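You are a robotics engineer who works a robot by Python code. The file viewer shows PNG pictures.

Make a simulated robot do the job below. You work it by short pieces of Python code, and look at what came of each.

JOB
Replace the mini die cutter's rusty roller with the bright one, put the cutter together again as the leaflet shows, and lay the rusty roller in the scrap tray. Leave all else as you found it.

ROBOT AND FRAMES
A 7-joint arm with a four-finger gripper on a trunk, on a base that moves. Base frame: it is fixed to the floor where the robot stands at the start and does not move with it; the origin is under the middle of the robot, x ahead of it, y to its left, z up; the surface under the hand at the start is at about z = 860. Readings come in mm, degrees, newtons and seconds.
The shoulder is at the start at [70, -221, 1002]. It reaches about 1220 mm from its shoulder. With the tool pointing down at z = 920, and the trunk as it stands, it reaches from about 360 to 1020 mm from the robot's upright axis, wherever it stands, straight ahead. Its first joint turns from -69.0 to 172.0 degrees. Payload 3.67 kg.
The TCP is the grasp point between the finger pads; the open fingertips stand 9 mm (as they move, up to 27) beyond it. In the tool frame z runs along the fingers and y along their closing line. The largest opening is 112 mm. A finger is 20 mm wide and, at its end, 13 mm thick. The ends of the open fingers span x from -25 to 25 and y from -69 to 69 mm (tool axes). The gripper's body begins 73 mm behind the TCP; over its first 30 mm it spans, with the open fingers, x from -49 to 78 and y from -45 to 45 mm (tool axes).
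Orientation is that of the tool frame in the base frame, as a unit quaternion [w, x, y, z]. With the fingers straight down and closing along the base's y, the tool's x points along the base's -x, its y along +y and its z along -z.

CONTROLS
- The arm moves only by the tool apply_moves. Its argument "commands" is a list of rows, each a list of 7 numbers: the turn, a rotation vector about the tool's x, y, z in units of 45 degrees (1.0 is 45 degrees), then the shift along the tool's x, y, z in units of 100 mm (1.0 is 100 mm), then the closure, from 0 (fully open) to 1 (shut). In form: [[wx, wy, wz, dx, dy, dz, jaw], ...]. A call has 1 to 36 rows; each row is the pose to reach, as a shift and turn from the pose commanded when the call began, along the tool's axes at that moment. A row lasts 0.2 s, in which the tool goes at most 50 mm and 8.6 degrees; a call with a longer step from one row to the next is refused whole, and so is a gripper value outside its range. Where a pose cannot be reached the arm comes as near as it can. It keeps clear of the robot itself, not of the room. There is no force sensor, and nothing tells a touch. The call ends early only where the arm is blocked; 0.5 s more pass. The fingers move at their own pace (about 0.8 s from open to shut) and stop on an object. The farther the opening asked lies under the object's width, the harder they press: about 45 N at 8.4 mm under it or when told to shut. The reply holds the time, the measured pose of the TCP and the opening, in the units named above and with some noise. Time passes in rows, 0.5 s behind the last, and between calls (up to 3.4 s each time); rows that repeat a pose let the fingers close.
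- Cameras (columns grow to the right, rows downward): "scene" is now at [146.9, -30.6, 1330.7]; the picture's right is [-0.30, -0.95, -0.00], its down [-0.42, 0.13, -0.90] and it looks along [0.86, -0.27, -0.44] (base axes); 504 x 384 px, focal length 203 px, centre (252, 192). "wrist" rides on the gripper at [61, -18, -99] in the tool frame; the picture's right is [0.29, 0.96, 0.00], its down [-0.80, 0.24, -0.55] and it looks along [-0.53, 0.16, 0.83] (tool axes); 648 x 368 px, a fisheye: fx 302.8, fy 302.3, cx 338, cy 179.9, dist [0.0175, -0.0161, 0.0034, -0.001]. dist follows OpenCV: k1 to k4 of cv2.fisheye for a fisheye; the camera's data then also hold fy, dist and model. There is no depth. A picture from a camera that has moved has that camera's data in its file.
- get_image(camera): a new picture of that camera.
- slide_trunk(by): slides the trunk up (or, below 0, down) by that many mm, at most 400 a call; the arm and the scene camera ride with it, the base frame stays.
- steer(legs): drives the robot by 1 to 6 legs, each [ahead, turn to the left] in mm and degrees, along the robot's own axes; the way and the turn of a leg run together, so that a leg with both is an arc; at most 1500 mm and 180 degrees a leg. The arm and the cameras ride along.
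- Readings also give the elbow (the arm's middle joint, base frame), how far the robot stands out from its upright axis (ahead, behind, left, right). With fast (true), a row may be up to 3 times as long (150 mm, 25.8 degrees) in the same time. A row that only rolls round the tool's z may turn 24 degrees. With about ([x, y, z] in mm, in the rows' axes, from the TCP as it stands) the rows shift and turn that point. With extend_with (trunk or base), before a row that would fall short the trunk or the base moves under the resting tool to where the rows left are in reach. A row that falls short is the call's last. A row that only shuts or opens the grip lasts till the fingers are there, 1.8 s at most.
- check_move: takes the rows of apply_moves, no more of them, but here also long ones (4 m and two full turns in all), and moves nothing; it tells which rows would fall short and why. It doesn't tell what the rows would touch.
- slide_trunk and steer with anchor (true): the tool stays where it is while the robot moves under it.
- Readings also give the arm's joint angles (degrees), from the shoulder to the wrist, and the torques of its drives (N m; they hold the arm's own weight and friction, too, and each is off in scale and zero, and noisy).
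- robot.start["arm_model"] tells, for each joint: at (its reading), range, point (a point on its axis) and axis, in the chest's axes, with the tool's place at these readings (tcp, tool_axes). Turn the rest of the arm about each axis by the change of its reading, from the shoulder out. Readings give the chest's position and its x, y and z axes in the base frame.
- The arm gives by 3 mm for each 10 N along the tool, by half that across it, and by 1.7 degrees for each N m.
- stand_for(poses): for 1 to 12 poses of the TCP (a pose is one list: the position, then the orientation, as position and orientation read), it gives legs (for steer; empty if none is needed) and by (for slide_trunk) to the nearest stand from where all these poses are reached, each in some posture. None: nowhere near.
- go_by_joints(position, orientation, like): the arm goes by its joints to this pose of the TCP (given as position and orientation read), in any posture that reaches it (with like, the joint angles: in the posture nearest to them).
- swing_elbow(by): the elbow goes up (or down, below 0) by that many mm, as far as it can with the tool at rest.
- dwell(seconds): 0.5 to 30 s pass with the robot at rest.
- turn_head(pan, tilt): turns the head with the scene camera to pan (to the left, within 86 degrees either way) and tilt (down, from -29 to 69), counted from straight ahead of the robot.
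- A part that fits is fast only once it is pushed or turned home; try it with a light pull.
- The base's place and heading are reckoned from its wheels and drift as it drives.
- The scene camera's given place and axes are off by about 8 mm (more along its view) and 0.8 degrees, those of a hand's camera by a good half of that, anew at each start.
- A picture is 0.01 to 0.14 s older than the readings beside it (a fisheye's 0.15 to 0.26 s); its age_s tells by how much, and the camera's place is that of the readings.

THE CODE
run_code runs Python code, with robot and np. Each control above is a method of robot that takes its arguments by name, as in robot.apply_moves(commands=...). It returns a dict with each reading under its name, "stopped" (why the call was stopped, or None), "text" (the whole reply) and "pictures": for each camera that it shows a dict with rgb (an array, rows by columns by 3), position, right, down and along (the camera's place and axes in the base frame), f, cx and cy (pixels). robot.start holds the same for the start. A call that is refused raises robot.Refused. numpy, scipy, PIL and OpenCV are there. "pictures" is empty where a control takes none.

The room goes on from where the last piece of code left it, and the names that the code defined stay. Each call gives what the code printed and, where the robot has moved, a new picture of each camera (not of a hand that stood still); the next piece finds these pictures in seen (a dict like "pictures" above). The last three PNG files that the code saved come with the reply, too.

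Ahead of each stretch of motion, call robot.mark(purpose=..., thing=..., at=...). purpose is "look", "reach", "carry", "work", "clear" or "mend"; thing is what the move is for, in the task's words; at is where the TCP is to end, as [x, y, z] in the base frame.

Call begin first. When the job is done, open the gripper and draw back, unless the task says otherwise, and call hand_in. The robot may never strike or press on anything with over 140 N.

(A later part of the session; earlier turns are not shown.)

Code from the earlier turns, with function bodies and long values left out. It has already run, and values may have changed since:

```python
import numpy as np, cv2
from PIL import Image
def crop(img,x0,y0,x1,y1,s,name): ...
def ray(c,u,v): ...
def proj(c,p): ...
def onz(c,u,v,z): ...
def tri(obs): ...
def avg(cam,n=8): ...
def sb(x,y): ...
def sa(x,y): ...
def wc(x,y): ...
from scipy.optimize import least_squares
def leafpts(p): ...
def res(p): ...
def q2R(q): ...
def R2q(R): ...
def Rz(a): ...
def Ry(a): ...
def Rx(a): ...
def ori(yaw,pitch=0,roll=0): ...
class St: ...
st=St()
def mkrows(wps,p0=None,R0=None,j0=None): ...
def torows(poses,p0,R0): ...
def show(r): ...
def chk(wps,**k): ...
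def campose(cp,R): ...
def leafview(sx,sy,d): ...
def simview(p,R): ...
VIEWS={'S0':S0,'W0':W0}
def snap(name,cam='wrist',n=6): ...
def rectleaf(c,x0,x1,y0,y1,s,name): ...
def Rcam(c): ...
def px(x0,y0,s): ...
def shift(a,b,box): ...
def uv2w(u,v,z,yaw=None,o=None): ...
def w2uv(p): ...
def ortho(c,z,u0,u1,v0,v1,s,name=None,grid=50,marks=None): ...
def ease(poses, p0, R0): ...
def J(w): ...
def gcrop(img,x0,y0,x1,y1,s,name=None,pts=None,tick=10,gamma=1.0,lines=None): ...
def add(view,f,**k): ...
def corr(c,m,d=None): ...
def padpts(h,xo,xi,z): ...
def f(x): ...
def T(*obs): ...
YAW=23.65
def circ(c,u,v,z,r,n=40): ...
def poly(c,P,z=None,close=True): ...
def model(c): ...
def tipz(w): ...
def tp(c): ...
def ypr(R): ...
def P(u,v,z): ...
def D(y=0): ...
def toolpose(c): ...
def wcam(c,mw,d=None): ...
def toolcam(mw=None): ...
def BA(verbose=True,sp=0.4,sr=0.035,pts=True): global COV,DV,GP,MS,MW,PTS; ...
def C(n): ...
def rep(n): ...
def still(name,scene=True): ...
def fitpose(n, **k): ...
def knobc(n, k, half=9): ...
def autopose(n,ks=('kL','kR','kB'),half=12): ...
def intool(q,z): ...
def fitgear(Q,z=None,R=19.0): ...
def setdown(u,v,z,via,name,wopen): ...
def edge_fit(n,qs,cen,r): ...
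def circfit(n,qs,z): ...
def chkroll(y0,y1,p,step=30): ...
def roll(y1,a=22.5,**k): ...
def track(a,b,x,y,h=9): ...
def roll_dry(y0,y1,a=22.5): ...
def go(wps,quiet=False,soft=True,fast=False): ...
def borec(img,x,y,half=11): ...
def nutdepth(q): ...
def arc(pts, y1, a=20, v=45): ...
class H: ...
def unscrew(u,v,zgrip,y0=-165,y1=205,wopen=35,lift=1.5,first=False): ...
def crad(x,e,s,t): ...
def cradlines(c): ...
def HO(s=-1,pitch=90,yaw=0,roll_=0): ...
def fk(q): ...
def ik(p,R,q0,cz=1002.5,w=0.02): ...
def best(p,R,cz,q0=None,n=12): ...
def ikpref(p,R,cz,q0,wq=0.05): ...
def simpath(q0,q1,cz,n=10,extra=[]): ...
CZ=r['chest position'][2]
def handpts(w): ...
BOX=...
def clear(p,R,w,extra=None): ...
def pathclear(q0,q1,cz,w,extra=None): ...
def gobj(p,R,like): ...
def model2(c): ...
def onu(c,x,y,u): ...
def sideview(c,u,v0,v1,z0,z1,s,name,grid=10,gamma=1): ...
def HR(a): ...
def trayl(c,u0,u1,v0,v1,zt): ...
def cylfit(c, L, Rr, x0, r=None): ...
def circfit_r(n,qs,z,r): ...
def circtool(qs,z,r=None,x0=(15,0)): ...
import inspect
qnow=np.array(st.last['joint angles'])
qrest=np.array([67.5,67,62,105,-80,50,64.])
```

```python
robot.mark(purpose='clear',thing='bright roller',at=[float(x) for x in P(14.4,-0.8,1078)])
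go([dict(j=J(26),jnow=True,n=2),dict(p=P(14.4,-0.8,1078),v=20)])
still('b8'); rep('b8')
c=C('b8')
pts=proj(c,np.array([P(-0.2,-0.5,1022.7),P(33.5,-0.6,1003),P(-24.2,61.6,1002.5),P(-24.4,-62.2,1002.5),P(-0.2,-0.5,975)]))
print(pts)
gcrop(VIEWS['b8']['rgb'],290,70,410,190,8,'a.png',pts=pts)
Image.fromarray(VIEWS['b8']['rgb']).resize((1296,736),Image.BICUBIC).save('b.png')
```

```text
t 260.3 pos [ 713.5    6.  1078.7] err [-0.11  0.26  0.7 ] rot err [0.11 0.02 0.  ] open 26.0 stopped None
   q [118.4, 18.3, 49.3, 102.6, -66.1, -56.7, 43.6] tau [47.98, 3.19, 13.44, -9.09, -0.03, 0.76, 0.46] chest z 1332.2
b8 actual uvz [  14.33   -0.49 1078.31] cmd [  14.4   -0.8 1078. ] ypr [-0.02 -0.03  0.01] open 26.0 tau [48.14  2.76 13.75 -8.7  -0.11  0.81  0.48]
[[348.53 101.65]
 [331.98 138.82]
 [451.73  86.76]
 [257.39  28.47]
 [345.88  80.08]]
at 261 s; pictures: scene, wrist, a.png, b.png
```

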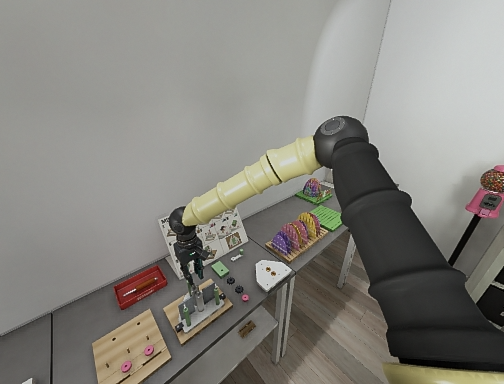

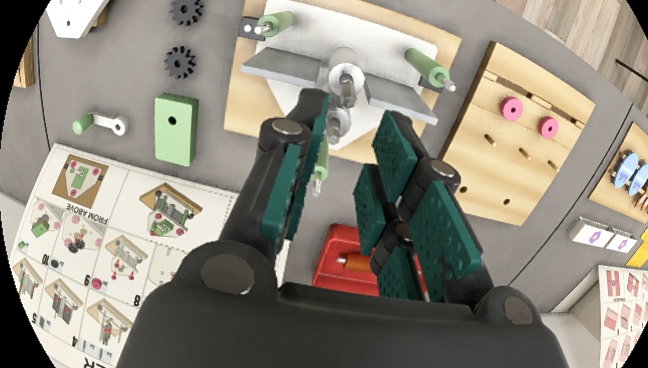

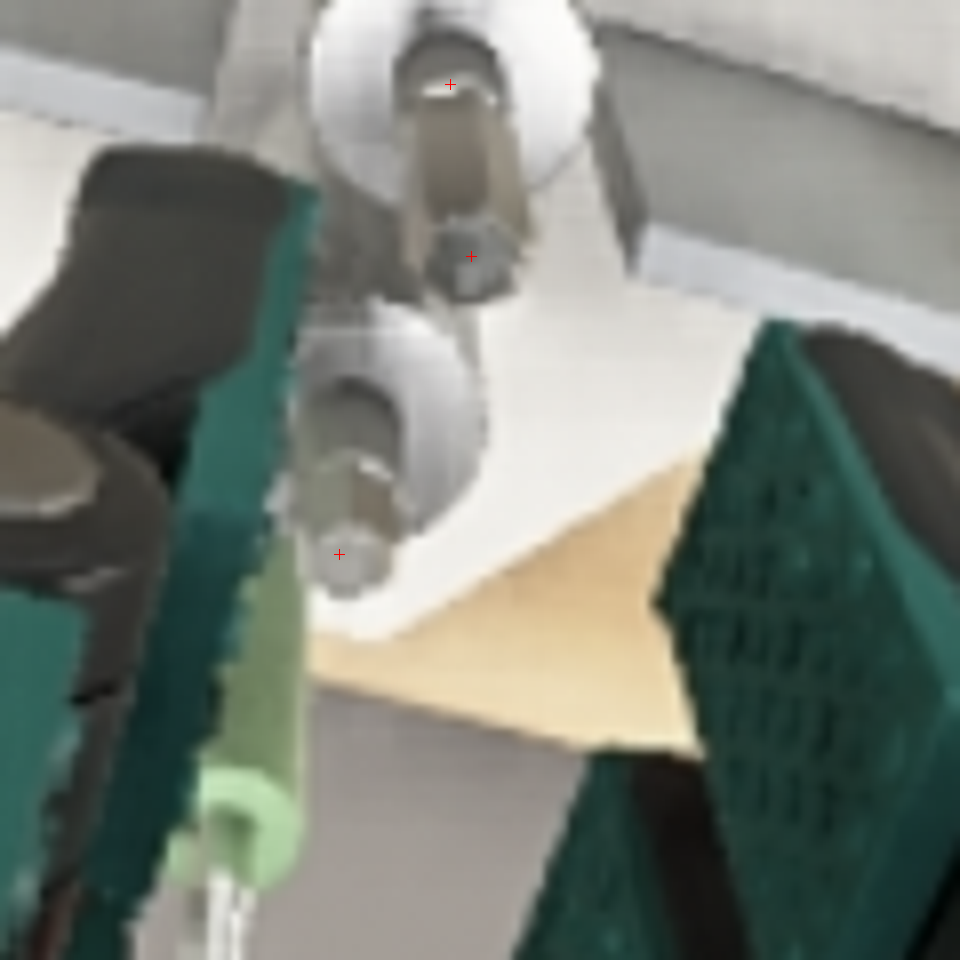

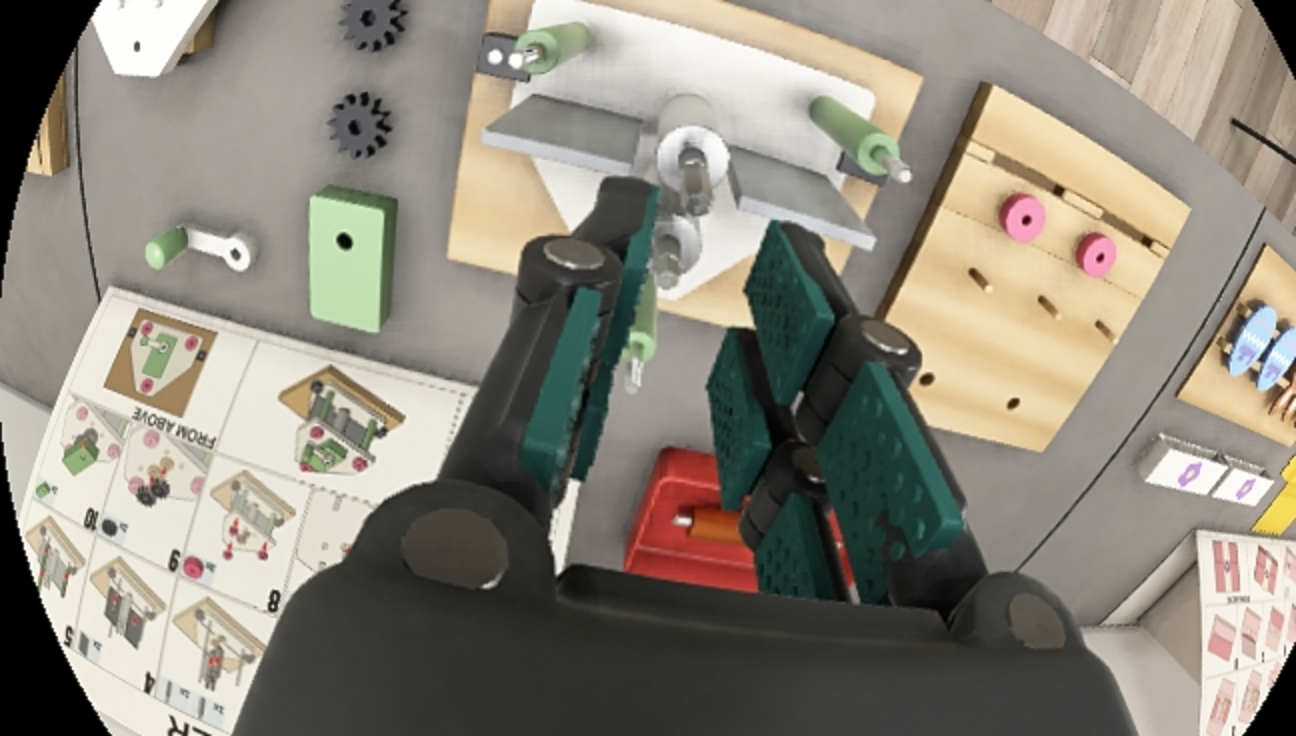

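```python
qnow=np.array(st.last['joint angles'])
for pv in [P(-40,-100,1085),P(-60,-140,1080),P(-80,-180,1070),P(-110,-240,1060)]:
    qv,e=ikpref(pv,D(0),CZ,qnow); 
    for ph in [P(-175,-334.7,930),P(-180,-334.7,950),P(-175,-334,970),P(-200,-334.7,920)]:
        qh,e2=ikpref(ph,HO(-1),CZ,qrest)
        print(np.round(w2uv(pv)),np.round(qv),np.round(w2uv(ph)),np.round(qh),np.round(pathclear(qv,qh,CZ,24)))
```

```text
[ -40. -100. 1085.] [120.  30.  47. 108. -70. -59.  39.] [-175. -335.  930.] [ 71.  74.  59. 112. -82.  48.  63.] [  0.  60.  49.  38. 217. 249. 189.   0.   0.]
[ -40. -100. 1085.] [120.  30.  47. 108. -70. -59.  39.] [-180. -335.  950.] [ 73.  76.  60. 115. -81.  46.  62.] [  0.  61.  51.  55. 219. 255. 195.  16.  11.]
[ -40. -100. 1085.] [120.  30.  47. 108. -70. -59.  39.] [-175. -334.  970.] [ 74.  77.  60. 116. -80.  44.  61.] [  0.  61.  51.  72. 221. 259. 198.  34.  27.]
[ -40. -100. 1085.] [120.  30.  47. 108. -70. -59.  39.] [-200. -335.  920.] [ 70.  76.  58. 113. -84.  49.  64.] [  0.  63.  53.  28. 218. 252. 195.   0.   0.]
[ -60. -140. 1080.] [121.  35.  45. 110. -72. -59.  36.] [-175. -335.  930.] [ 71.  74.  59. 112. -82.  48.  63.] [  0.  94.  80.  38. 240. 273. 204.   0.   0.]
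[ -60. -140. 1080.] [121.  35.  45. 110. -72. -59.  36.] [-180. -335.  950.] [ 73.  76.  60. 115. -81.  46.  62.] [  0.  95.  82.  54. 242. 279. 210.  15.   9.]
[ -60. -140. 1080.] [121.  35.  45. 110. -72. -59.  36.] [-175. -334.  970.] [ 74.  77.  60. 116. -80.  44.  61.] [  0.  95.  82.  69. 243. 282. 213.  32.  24.]
[ -60. -140. 1080.] [121.  35.  45. 110. -72. -59.  36.] [-200. -335.  920.] [ 70.  76.  58. 113. -84.  49.  64.] [  0.  98.  84.  27. 241. 277. 211.   0.   0.]
[ -80. -180. 1070.] [122.  39.  43. 110. -73. -59.  33.] [-175. -335.  930.] [ 71.  74.  59. 112. -82.  48.  63.] [ 25. 127. 111.  36. 263. 298. 219.   0.   0.]
[ -80. -180. 1070.] [122.  39.  43. 110. -73. -59.  33.] [-180. -335.  950.] [ 73.  76.  60. 115. -81.  46.  62.] [ 27. 129. 112.  49. 264. 303. 225.  13.   4.]
[ -80. -180. 1070.] [122.  39.  43. 110. -73. -59.  33.] [-175. -334.  970.] [ 74.  77.  60. 116. -80.  44.  61.] [ 26. 128. 112.  63. 265. 306. 227.  30.  18.]
[ -80. -180. 1070.] [122.  39.  43. 110. -73. -59.  33.] [-200. -335.  920.] [ 70.  76.  58. 113. -84.  49.  64.] [ 30. 132. 115.  24. 265. 303. 226.   0.   0.]
[-110. -240. 1060.] [123.  45.  40. 111. -75. -60.  28.] [-175. -335.  930.] [ 71.  74.  59. 112. -82.  48.  63.] [ 70. 173. 156.  30. 302. 339. 240.   0.   0.]
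[-110. -240. 1060.] [123.  45.  40. 111. -75. -60.  28.] [-180. -335.  950.] [ 73.  76.  60. 115. -81.  46.  62.] [ 71. 175. 157.  42. 302. 343. 246.   9.   0.]
[-110. -240. 1060.] [123.  45.  40. 111. -75. -60.  28.] [-175. -334.  970.] [ 74.  77.  60. 116. -80.  44.  61.] [ 70. 174. 156.  55. 301. 345. 247.  25.  10.]
[-110. -240. 1060.] [123.  45.  40. 111. -75. -60.  28.] [-200. -335.  920.] [ 70.  76.  58. 113. -84.  49.  64.] [ 76. 179. 161.  19. 304. 344. 248.   0.   0.]
at 261 s; pictures: none, as the robot has not moved
```

```python
pv=P(-90,-195,1088); ph=P(-176,-334.7,968)
robot.mark(purpose='reach',thing='top plate',at=[float(x) for x in P(-125,-334.7,887.4)])
go([dict(p=pv,j=J(20),v=45)])
qv=np.array(st.last['joint angles']); qh,e=ikpref(ph,HO(-1),CZ,qrest)
cl=pathclear(qv,qh,CZ,20); print(qh,cl)
if cl.min()>12:
    gobj(ph,HO(-1),qh)
    go([dict(p=P(-166,-334.7,888),v=30)])
    still('p0'); rep('p0')
```

```text
t 263.0 pos [ 695.7 -214.2 1087.4] err [-0.18 -0.17 -0.6 ] rot err [0.11 0.02 0.12] open 19.8 stopped None
   q [125.2, 39.4, 40.4, 111.3, -71.3, -58.5, 31.1] tau [42.63, -7.86, 14.29, -7.94, 0.06, 0.82, 0.57] chest z 1331.3
[ 74.05  77.45  60.24 115.86 -79.8   44.4   61.19] [ 36.12 139.69 122.02  69.08 276.78 316.77 229.75  32.58  24.08]
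t 266.8 pos [ 673.4 -375.7  967.6] err [ 0.25  0.79 -0.4 ] rot err [-0.2   0.13 -0.18] open 19.8 stopped None
   q [78.2, 77.3, 56.0, 116.4, -78.7, 44.9, 60.7] tau [23.46, 10.23, 13.61, 3.6, -0.56, 2.32, 0.48] chest z 1328.9
t 267.9 pos [ 683.7 -372.2  888.4] err [1.39 0.28 0.4 ] rot err [0.04 0.07 0.07] open 19.8 stopped None
   q [70.4, 69.8, 56.1, 107.7, -81.8, 52.3, 64.3] tau [27.33, 15.41, 12.01, 4.17, -0.6, 2.29, 0.53] chest z 1334.3
p0 actual uvz [-164.78 -334.69  888.69] cmd [-166.  -334.7  888. ] ypr [-90.15  57.3   -0.15] open 19.8 tau [27.57 15.12 12.06  3.65 -0.65  2.26  0.53]
at 268 s; pictures: scene, wrist
```

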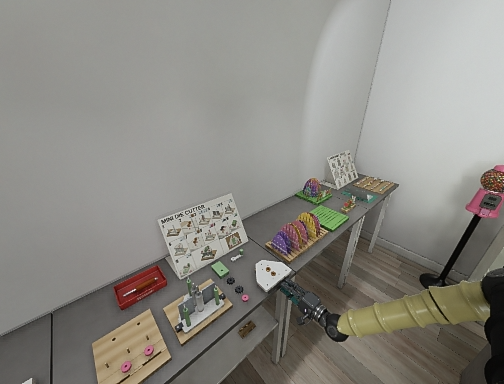

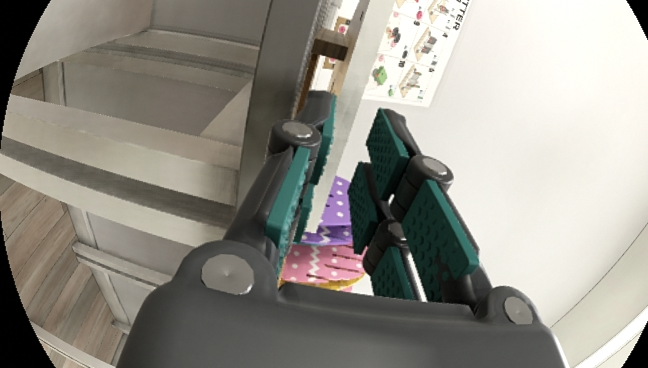

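```python
c=C('p0')
L=[proj(c,np.array([P(-117.6,v,z) for v in np.linspace(-400,-260,15)])) for z in (881.5,893.3)]
gcrop(VIEWS['p0']['rgb'],270,0,430,240,4,'a.png',lines=L)
for k in ['h6','h7']: rep(k)
c=C('h7')
L=[proj(c,np.array([P(-117.6,v,z) for v in np.linspace(-400,-260,15)])) for z in (881.5,893.3)]
gcrop(VIEWS['h7']['rgb'],270,0,430,240,4,'b.png',lines=L)
```

```text
h6 actual uvz [-123.84 -335.26  888.  ] cmd [-125.  -334.7  887.4] ypr [-90.3   57.29  -0.3 ] open 11.9 tau [28.29 15.14 11.86  4.11 -0.62  2.01  0.59]
h7 actual uvz [-125.1  -334.91  886.72] cmd [-125.  -334.7  887.4] ypr [-89.88  57.3    0.12] open 20.2 tau [29.97 16.   13.07  2.97 -0.62  2.37  0.49]
at 268 s; pictures: a.png, b.png
```

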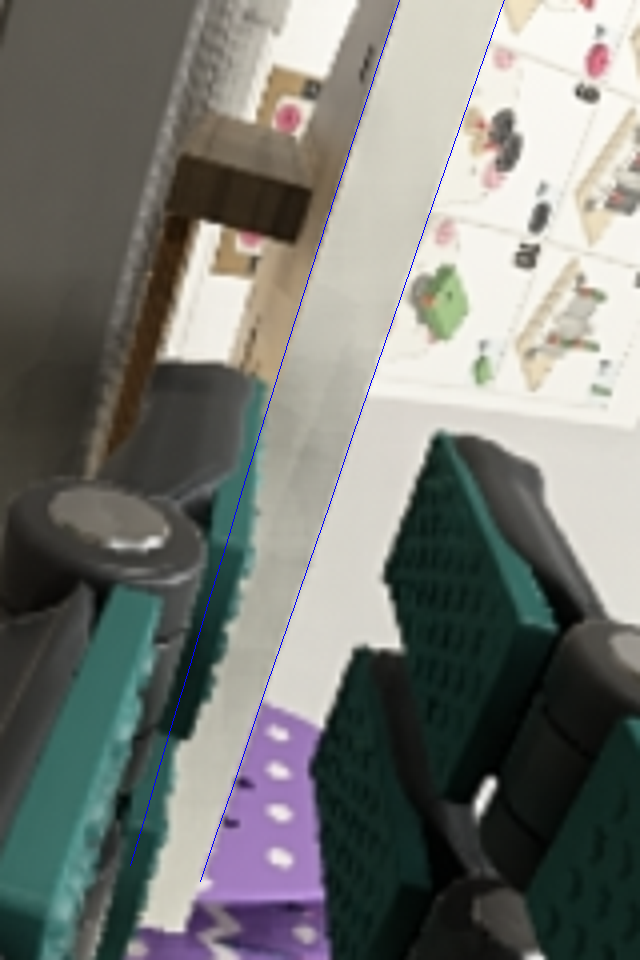

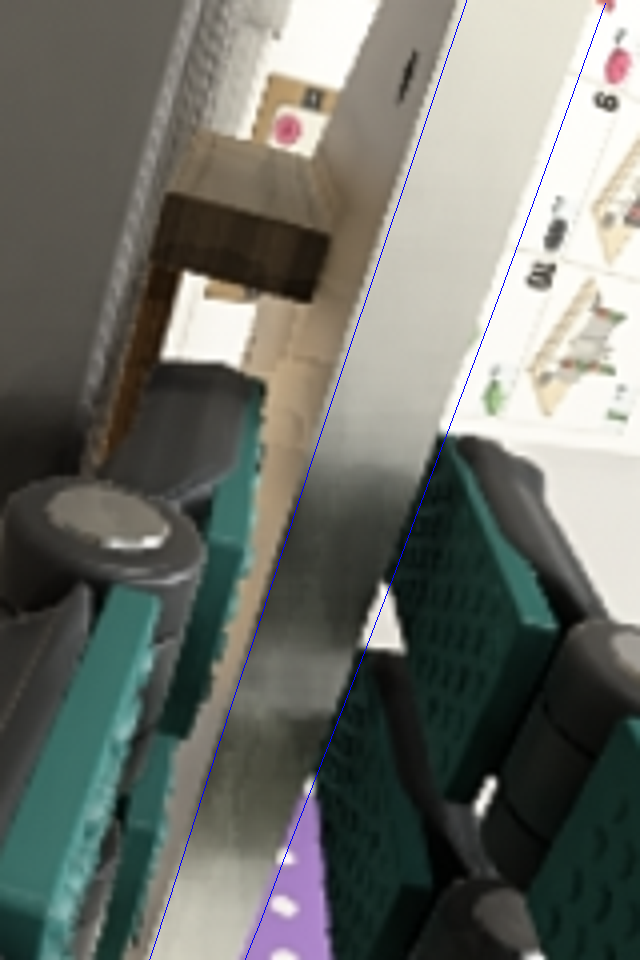

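```python
go([dict(p=P(-124.6,-335.0,887.3),v=16)],quiet=True)
go([dict(j=1.0,jnow=True,n=2)],soft=False)
still('p1'); rep('p1')
robot.mark(purpose='carry',thing='top plate',at=[float(x) for x in P(-50.6,0,982.5)])
def blend(a,b,name,box=(270,0,470,240),s=4):
    A=np.array(gcrop(VIEWS[a]['rgb'],*box,s)); B=np.array(gcrop(VIEWS[b]['rgb'],*box,s))
    Image.fromarray(np.concatenate([A,B],1)).save(name)
blend('h6','p1','a.png')
```

```text
t 270.3 pos [ 721.6 -355.6  887.9] err [1.25 0.55 0.6 ] rot err [-0.11  0.27 -0.04] open 11.8 stopped None
   q [71.5, 66.1, 56.8, 104.8, -78.8, 51.3, 64.1] tau [30.62, 13.6, 12.52, 2.79, -0.53, 2.34, 0.51] chest z 1334.3
p1 actual uvz [-123.42 -334.75  887.75] cmd [-124.6 -335.   887.3] ypr [-90.12  57.3   -0.12] open 11.8 tau [30.2  13.71 12.91  2.64 -0.71  2.38  0.59]
at 271 s; pictures: scene, wrist, a.png
```

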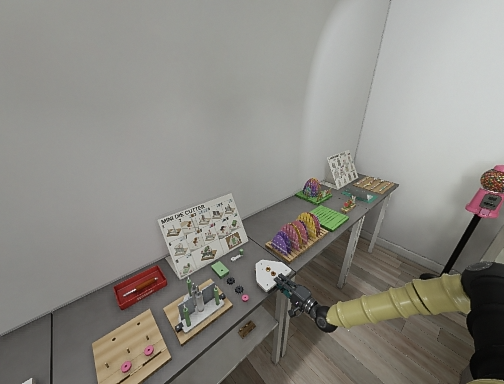

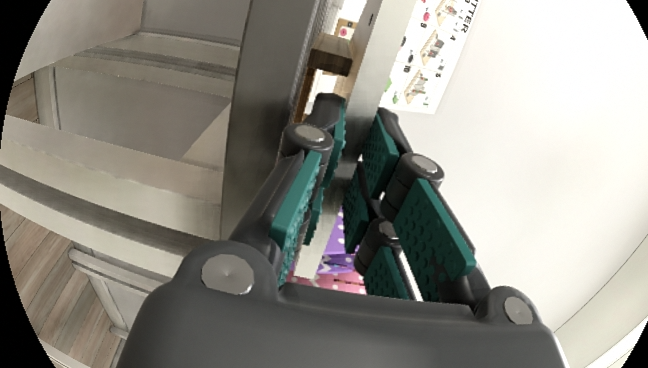

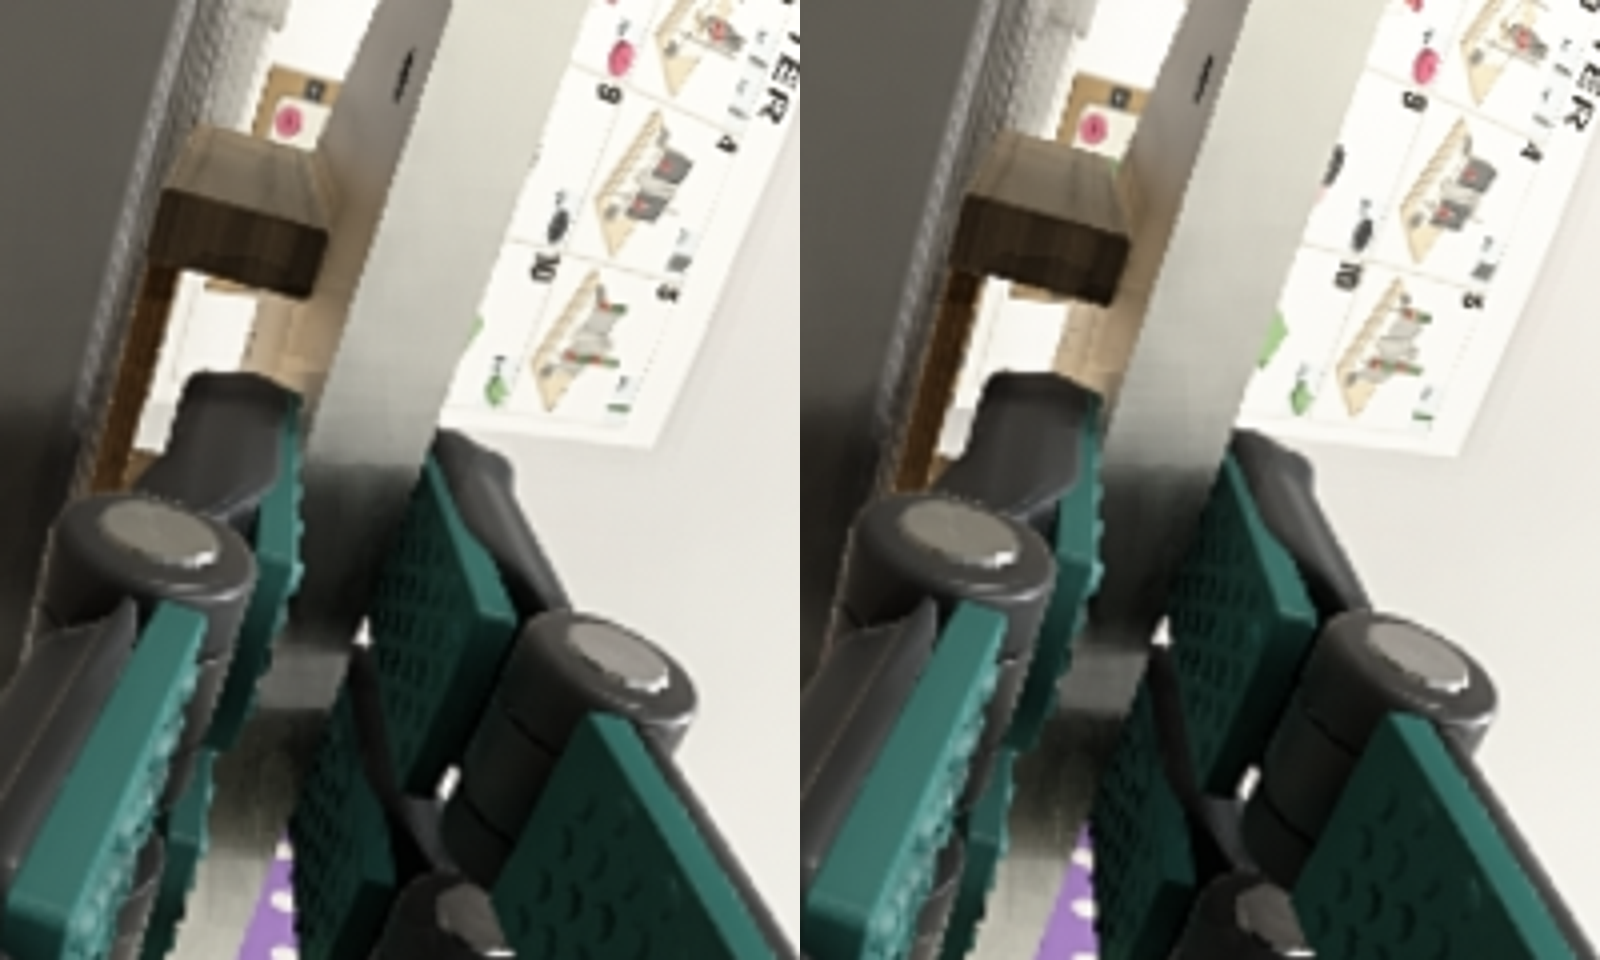

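```python
go([dict(p=P(-124.6,-335,905),v=12),dict(p=P(-120,-320,950),v=30),dict(p=P(-80,-185,1044),v=42),dict(p=P(-50.6,0,1046),v=40)])
still('p2'); rep('p2'); rep('h4')
blend('h4','p2','a.png',box=(200,0,440,260),s=3.3)
```

```text
t 274.3 pos [ 653.4  -18.6 1047.2] err [-0.35  1.    1.2 ] rot err [ 0.14 -0.09  0.  ] open 11.8 stopped None
   q [75.9, 43.6, 64.3, 130.0, -38.7, 71.8, 20.1] tau [38.7, 5.38, 15.18, 7.06, -1.99, 1.55, 0.49] chest z 1333.5
p2 actual uvz [ -50.36    1.49 1047.12] cmd [ -50.6    0.  1046. ] ypr [-90.11  57.3   -0.11] open 11.8 tau [37.97  7.01 15.04  7.1  -2.09  1.56  0.53]
h4 actual uvz [ -50.5    -0.37 1046.18] cmd [ -50.6   -0.  1046. ] ypr [-89.96  57.3    0.04] open 11.9 tau [37.52  6.36 14.79  7.34 -2.1   1.48  0.5 ]
at 275 s; pictures: scene, wrist, a.png
```

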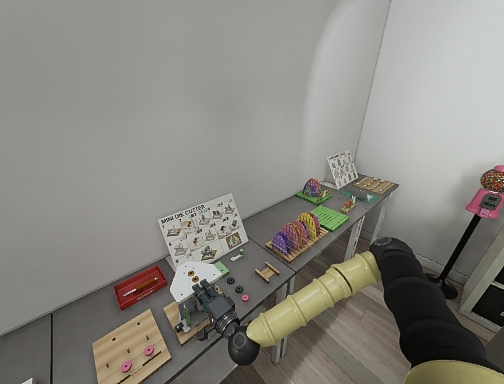

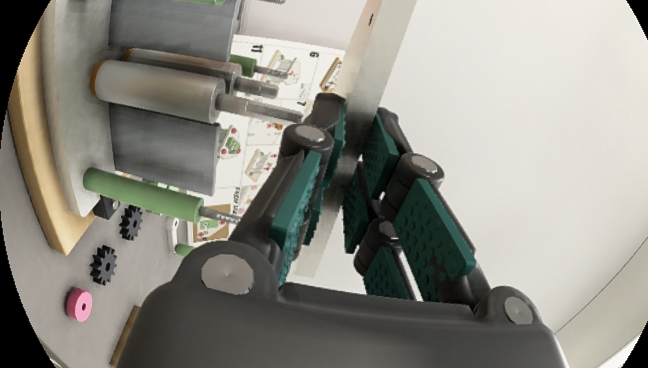

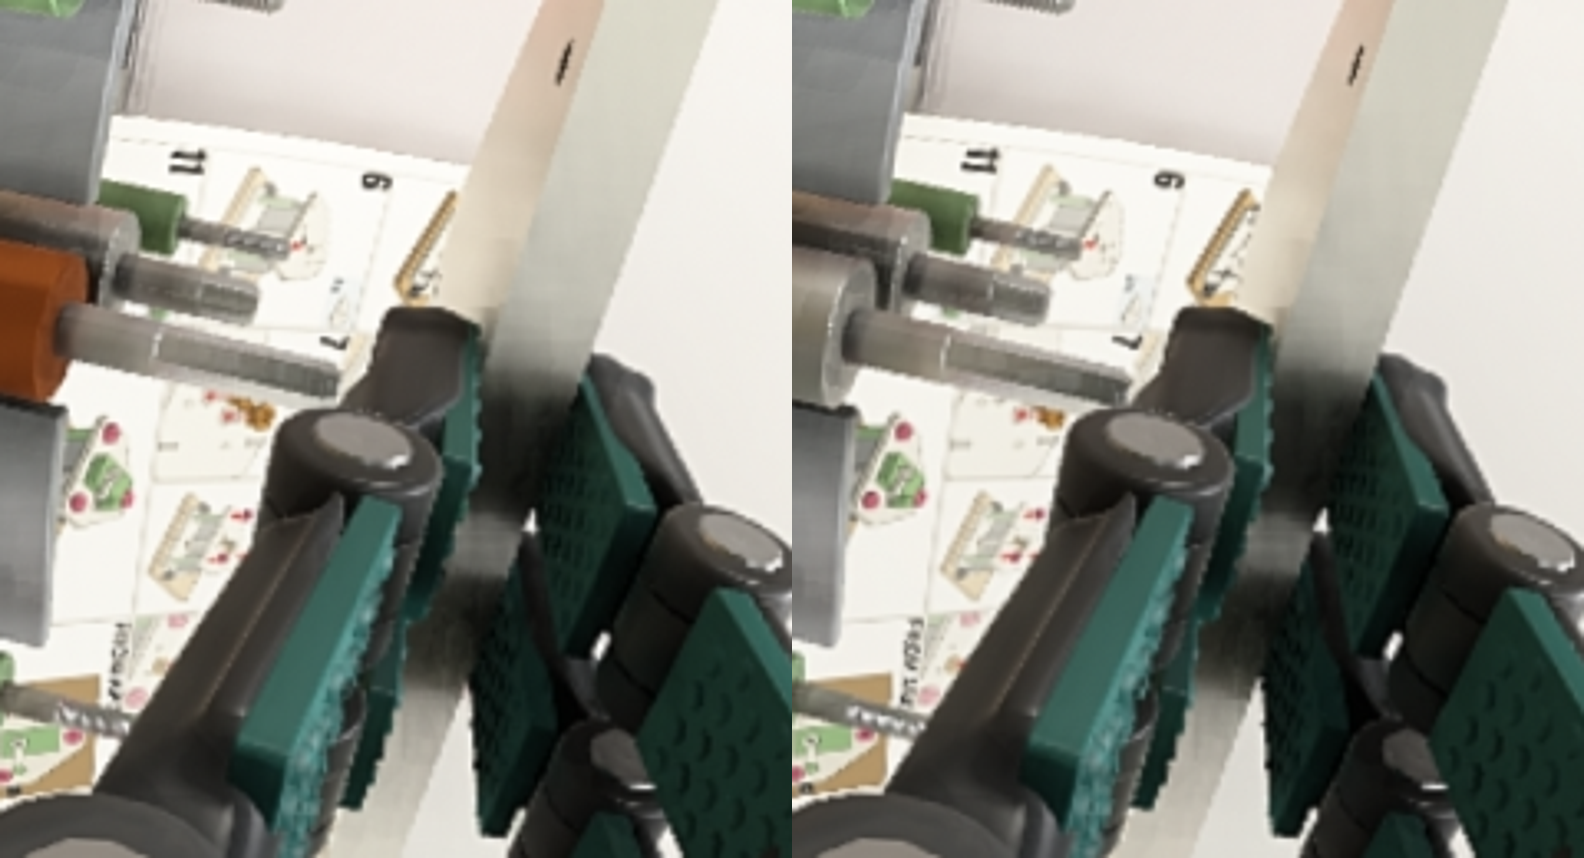

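```python
for k in ['h1','h2','h3']: rep(k)
print({k:np.round(v,2) for k,v in DV.items() if k[0]=='h'})
blend('h3','h2','a.png',box=(200,0,440,260),s=3.3)
```

```text
h1 actual uvz [-51.04  -0.08 983.06] cmd [-50.6  -0.  982.5] ypr [-89.89  57.3    0.11] open 11.9 tau [37.36  7.55 15.24  8.16 -1.88  1.65  0.56]
h2 actual uvz [-49.92   0.57 994.56] cmd [-50.6  -0.  994.5] ypr [-89.92  57.29   0.08] open 11.9 tau [37.54  6.4  15.67  8.24 -2.29  1.68  0.57]
h3 actual uvz [ -50.29    1.39 1012.8 ] cmd [ -50.6   -0.  1012. ] ypr [-89.93  57.3    0.07] open 11.9 tau [36.68  7.9  15.1   7.61 -1.98  1.61  0.53]
{}
at 275 s; pictures: a.png
```

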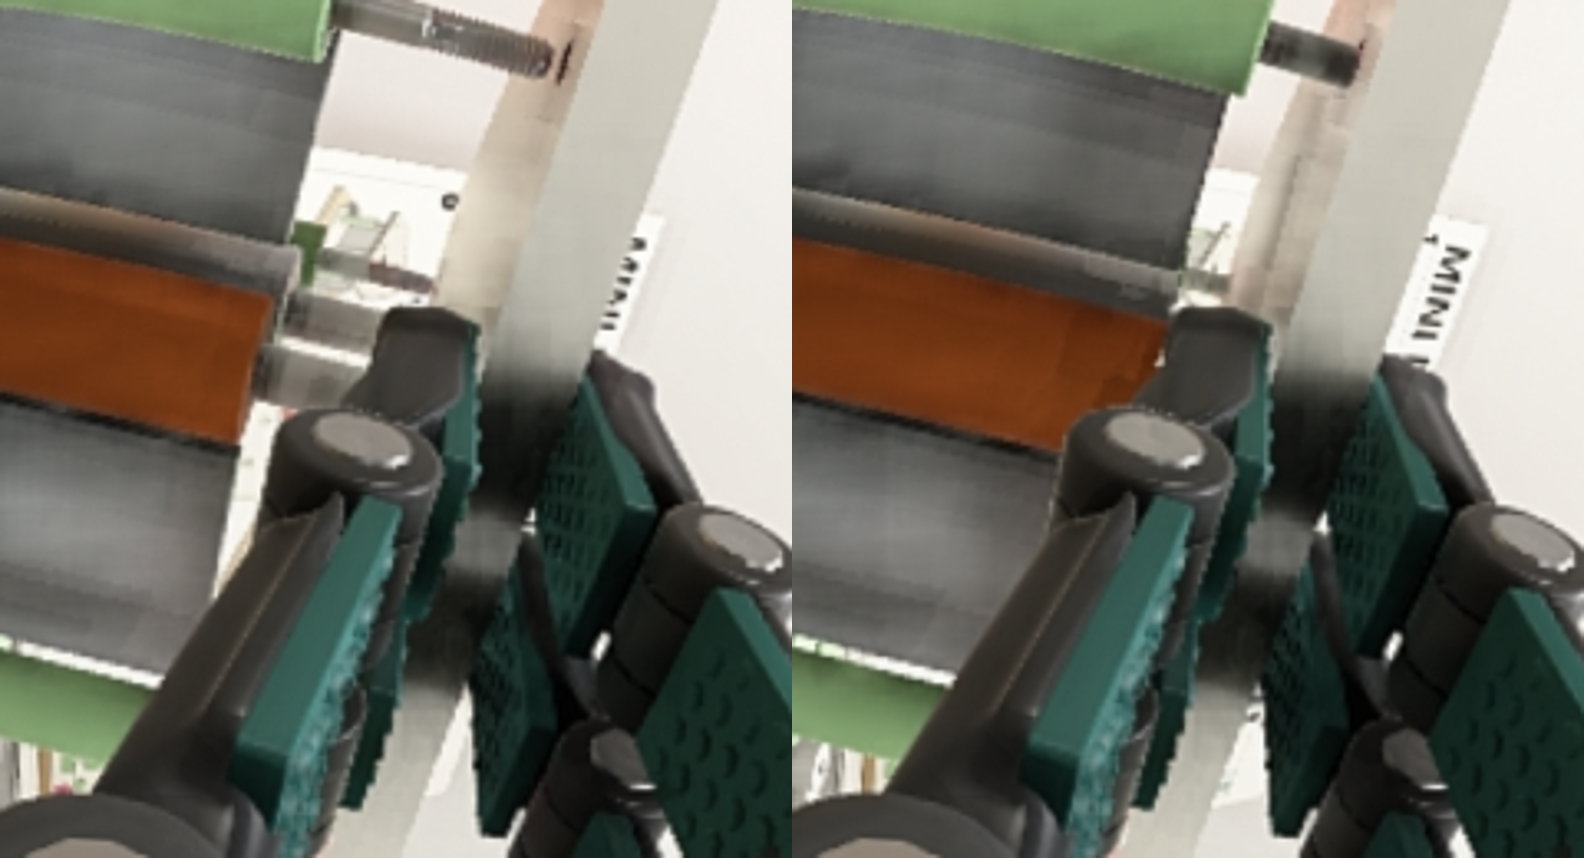

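```python
def relpose(a,b,feats,h=7):
    # feats: list of (x,y,plane) with plane=('u',val) or ('z',val); returns the shift of b's tool against a's, in u,v,z
    ca=C(a); X=[];Y=[]
    for x,y,pl in feats:
        try: q,cc=track(VIEWS[a]['rgb'],VIEWS[b]['rgb'],x,y,h)
        except Exception as e: print(x,y,'fail'); continue
        X3=onu(ca,(x,y),pl[1]) if pl[0]=='u' else onz(ca,(x,y),pl[1])
        print((x,y),np.round(q-[x,y],2),round(cc,3),np.round(w2uv(X3)))
        if cc>0.85: X.append(X3);Y.append(q)
    X=np.array(X);Y=np.array(Y)
    def f(d):
        cc=wcam(VIEWS[a],MW,d if a not in DV else d+DV[a]); return np.r_[(proj(cc,X)-Y).ravel()/.2,d[3:]/.15]
    s=least_squares(f,np.zeros(6),loss='soft_l1'); d=s.x
    print('shift uvz',np.round(Rz(-YAW)@d[:3],2),'rot uvz',np.round(Rz(-YAW)@d[3:],2),'rms',np.sqrt(np.mean((s.fun[:-3]*.2)**2)))
    return d
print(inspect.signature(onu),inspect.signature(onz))
Image.fromarray(VIEWS['h4']['rgb']).resize((1296,736),Image.BICUBIC).save('a.png')
print(track(VIEWS['h4']['rgb'],VIEWS['p2']['rgb'],371,19,8))
```

```text
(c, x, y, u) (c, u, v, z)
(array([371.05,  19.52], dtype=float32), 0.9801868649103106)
at 275 s; pictures: a.png
```

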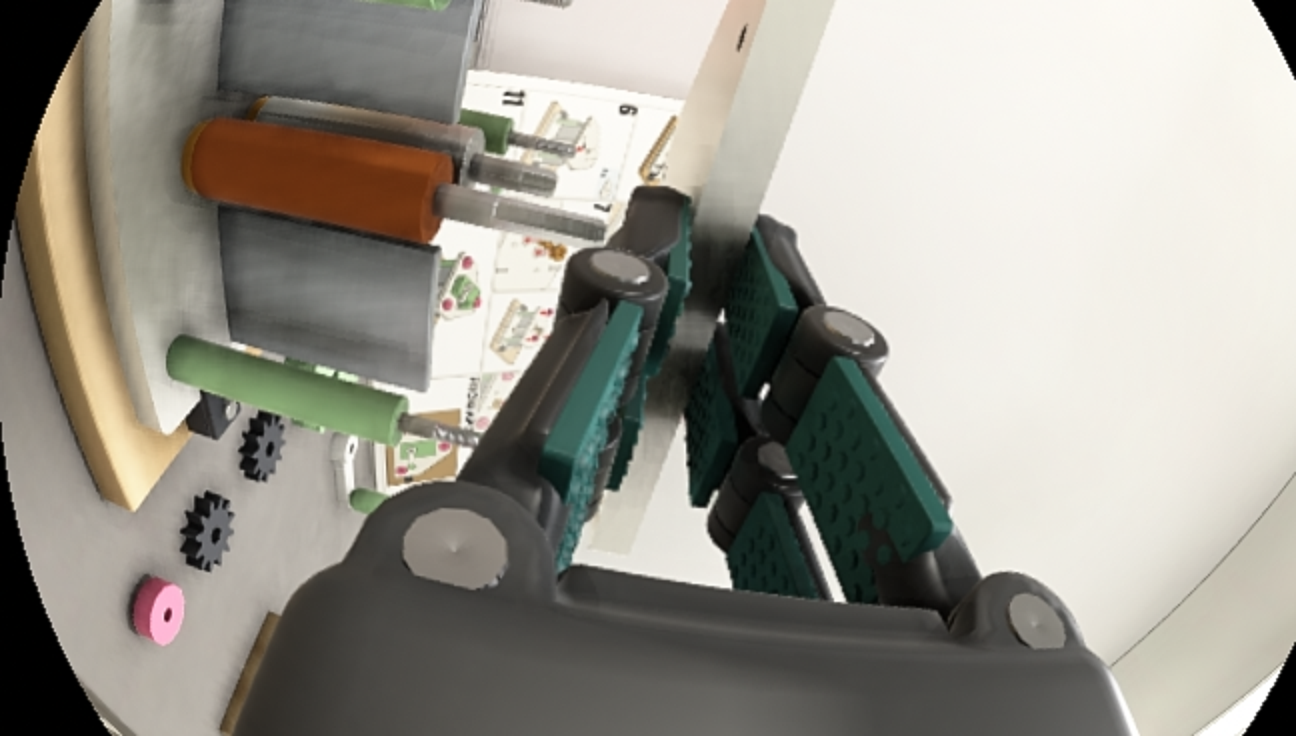

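```python
def relpose(a,b,feats,h=7,verbose=True):
    ca=C(a); X=[];Y=[]
    for x,y,pl in feats:
        try: q,cc=track(VIEWS[a]['rgb'],VIEWS[b]['rgb'],x,y,min(h,y))
        except Exception as e: print(x,y,'fail'); continue
        X3=onu(ca,x,y,pl[1]) if pl[0]=='u' else onz(ca,x,y,pl[1])
        if verbose: print((x,y),np.round(q-[x,y],2),round(cc,3),np.round(X3), )
        if cc>0.85: X.append(X3);Y.append(q)
    return np.array(X),np.array(Y)
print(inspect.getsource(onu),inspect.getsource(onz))
F4=[(214,192,('u',8)),(218,125,('u',8)),(84,178,('u',-24)),(200,210,('u',-24)),(254,66,('u',79)),(276,92,('u',33)),(79,305,('z',872)),(104,265,('z',868)),(66,250,('z',865)),(257,49,('u',260)),(314,55,('u',290)),(274,125,('u',270)),(236,150,('u',250)),(105,210,('z',880)),(111,46,('u',8)),(113,108,('u',8))]
X,Y=relpose('h4','p2',F4)
```

```text
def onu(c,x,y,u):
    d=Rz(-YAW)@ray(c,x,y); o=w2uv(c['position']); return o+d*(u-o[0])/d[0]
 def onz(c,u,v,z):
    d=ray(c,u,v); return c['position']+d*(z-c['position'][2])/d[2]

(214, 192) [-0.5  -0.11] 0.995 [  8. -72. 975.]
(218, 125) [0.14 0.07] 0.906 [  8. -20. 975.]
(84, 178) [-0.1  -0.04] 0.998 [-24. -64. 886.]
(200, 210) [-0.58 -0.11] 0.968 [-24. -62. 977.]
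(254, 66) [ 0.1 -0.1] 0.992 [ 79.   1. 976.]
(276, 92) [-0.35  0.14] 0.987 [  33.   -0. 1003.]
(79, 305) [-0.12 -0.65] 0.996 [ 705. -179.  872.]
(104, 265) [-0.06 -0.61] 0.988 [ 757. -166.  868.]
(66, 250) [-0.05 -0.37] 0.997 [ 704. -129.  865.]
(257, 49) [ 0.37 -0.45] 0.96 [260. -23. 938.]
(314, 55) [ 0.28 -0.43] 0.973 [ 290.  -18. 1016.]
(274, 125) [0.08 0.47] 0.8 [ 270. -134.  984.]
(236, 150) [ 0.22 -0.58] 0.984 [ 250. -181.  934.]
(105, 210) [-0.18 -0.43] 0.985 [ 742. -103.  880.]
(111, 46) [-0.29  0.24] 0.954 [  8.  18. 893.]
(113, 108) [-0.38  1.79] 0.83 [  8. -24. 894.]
at 275 s; pictures: none, as the robot has not moved
```

```python
def relpose(a,b,feats,h=7,verbose=False):
    ca=C(a); X=[];Y=[]
    for x,y,pl in feats:
        try: q,cc=track(VIEWS[a]['rgb'],VIEWS[b]['rgb'],x,y,min(h,y))
        except Exception as e: print(x,y,'fail'); continue
        X3=P(*onu(ca,x,y,pl[1])) if pl[0]=='u' else onz(ca,x,y,pl[1])
        if verbose: print((x,y),np.round(q-[x,y],2),round(cc,3),np.round(w2uv(X3)))
        if cc>0.9: X.append(X3);Y.append(q)
    X=np.array(X);Y=np.array(Y)
    def f(d):
        cc=wcam(VIEWS[a],MW,d if a not in DV else d+DV[a]); return np.r_[(proj(cc,X)-Y).ravel()/.2,d[3:]/.15]
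    s=least_squares(f,np.zeros(6),loss='soft_l1'); d=s.x
    print(a,'->',b,'n',len(X),'shift uvz',np.round(Rz(-YAW)@d[:3],2),'rot uvz',np.round(Rz(-YAW)@d[3:],2),'rms',np.sqrt(np.mean((s.fun[:-3]*.2)**2)).round(2))
    return d
relpose('h4','p2',F4)
print(track(VIEWS['h4']['rgb'],VIEWS['p2']['rgb'],312,272,6))
for k in ['h1','h2','h3','h4','h5','h6','p1','p2']:
    try: print(k,track(VIEWS['h4']['rgb'],VIEWS[k]['rgb'],371,19,6))
    except Exception as e: print(k,'fail')
```

```text
h4 -> p2 n 14 shift uvz [0.25 0.37 0.33] rot uvz [-0.06  0.11 -0.18] rms 0.14
(array([311.19, 272.73], dtype=float32), 0.9725228361396904)
h1 (array([365.77,  29.86], dtype=float32), 0.4552899392971956)
h2 (array([368.88,  20.44], dtype=float32), 0.3860253077598767)
h3 (array([372.14,  16.28], dtype=float32), 0.7449077671938453)
h4 (array([371.,  19.], dtype=float32), 0.9999999994907502)
h5 (array([370.88,  18.94], dtype=float32), 0.8456582162299617)
h6 (array([370.92,  18.88], dtype=float32), 0.8442839202677823)
p1 (array([370.91,  19.4 ], dtype=float32), 0.7765200863349405)
p2 (array([371.06,  19.46], dtype=float32), 0.9855364004334847)
at 275 s; pictures: none, as the robot has not moved
```

```python
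robot.mark(purpose='work',thing='top plate',at=[float(x) for x in P(-50.6,0,982.5)])
go([dict(p=P(-50.6,0,1032),v=8),dict(p=P(-50.6,0,1022),v=3.5)])
still('p3'); rep('p3')
Image.fromarray(np.concatenate([np.array(gcrop(VIEWS[k+'s']['rgb'],160,250,240,330,10)) for k in ('p2','p3')],1)).save('a.png')
gcrop(VIEWS['p3']['rgb'],200,0,440,260,4,'b.png')
```

```text
t 276.2 pos [ 653.9  -17.6 1021.1] err [ 0.15  2.   -0.9 ] rot err [ 0.14 -0.09  0.  ] open 11.8 stopped None
   q [74.3, 42.8, 63.3, 128.0, -41.0, 72.0, 21.5] tau [38.02, 6.91, 15.16, 7.72, -1.96, 1.57, 0.48] chest z 1333.4
p3 actual uvz [ -49.58    1.6  1021.4 ] cmd [ -50.6   -0.  1022. ] ypr [-90.14  57.3   -0.14] open 11.8 tau [37.66  6.45 15.21  7.38 -2.    1.7   0.49]
at 277 s; pictures: scene, wrist, a.png, b.png
```

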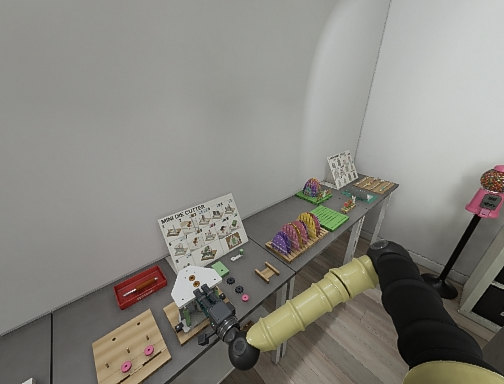

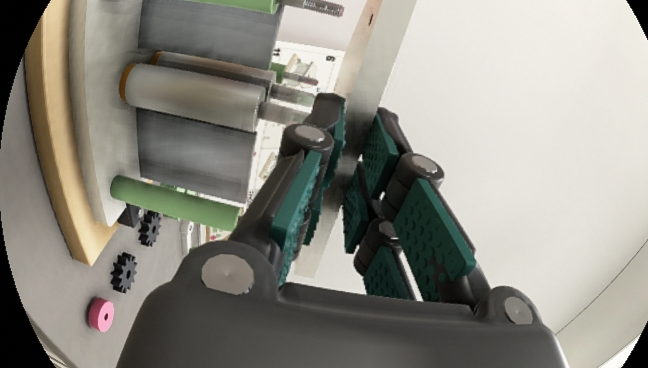

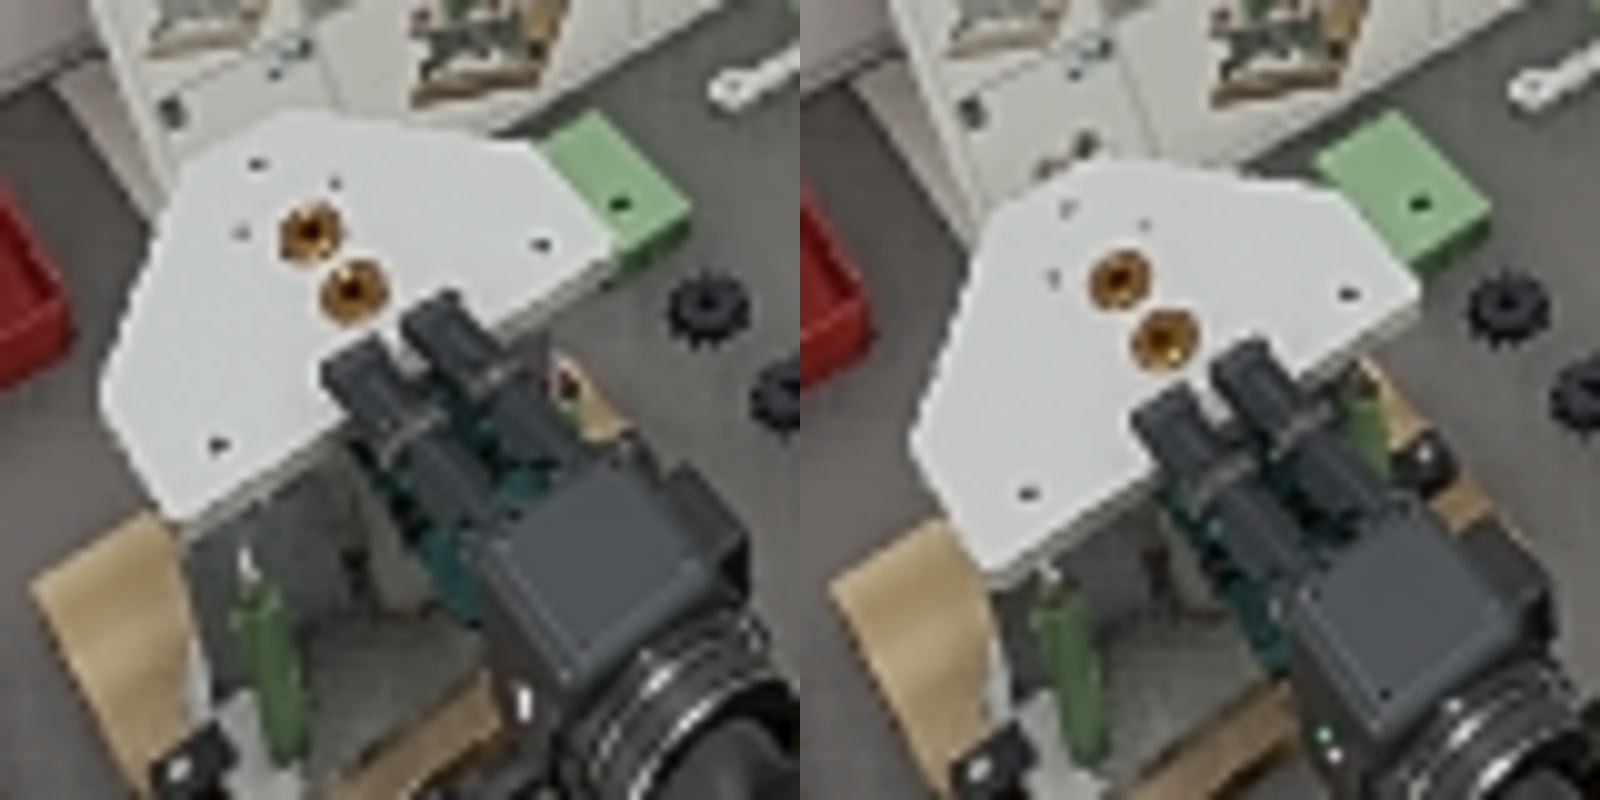

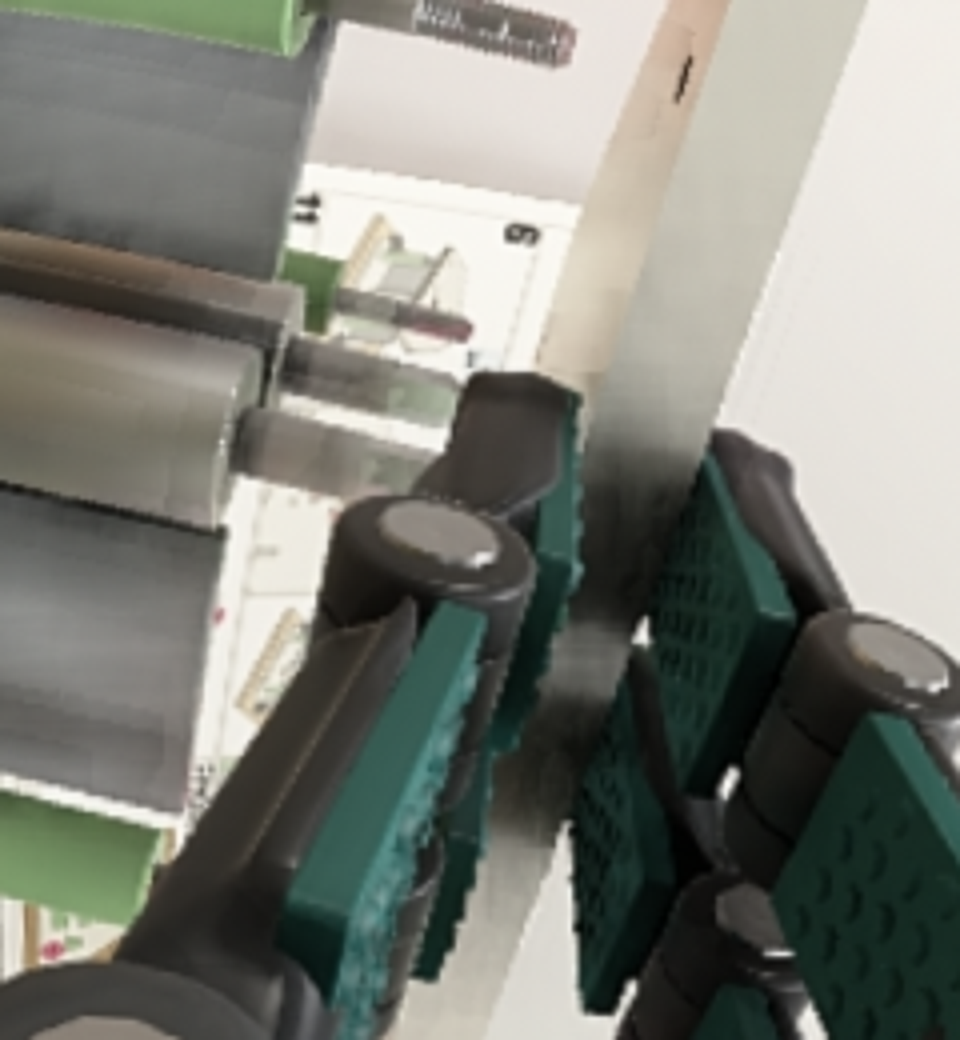

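```python
go([dict(p=P(-50.6,0,1012.3),v=4)])
still('p4'); rep('p4')
blend('h3','p4','a.png',box=(200,0,440,260),s=3.3)
Image.fromarray(VIEWS['h3']['rgb']).resize((1296,736),Image.BICUBIC).save('b.png')
```

```text
t 277.5 pos [ 653.4  -19.8 1012.9] err [-0.35 -0.2   0.6 ] rot err [ 0.11  0.02 -0.11] open 11.8 stopped None
   q [73.7, 42.6, 62.9, 127.3, -41.9, 72.0, 22.1] tau [38.68, 6.82, 14.45, 7.1, -1.97, 1.57, 0.55] chest z 1333.4
p4 actual uvz [ -50.8     0.28 1012.74] cmd [ -50.6   -0.  1012.3] ypr [-90.13  57.3   -0.13] open 11.8 tau [38.26  7.04 14.42  7.56 -2.09  1.65  0.54]
at 278 s; pictures: scene, wrist, a.png, b.png
```

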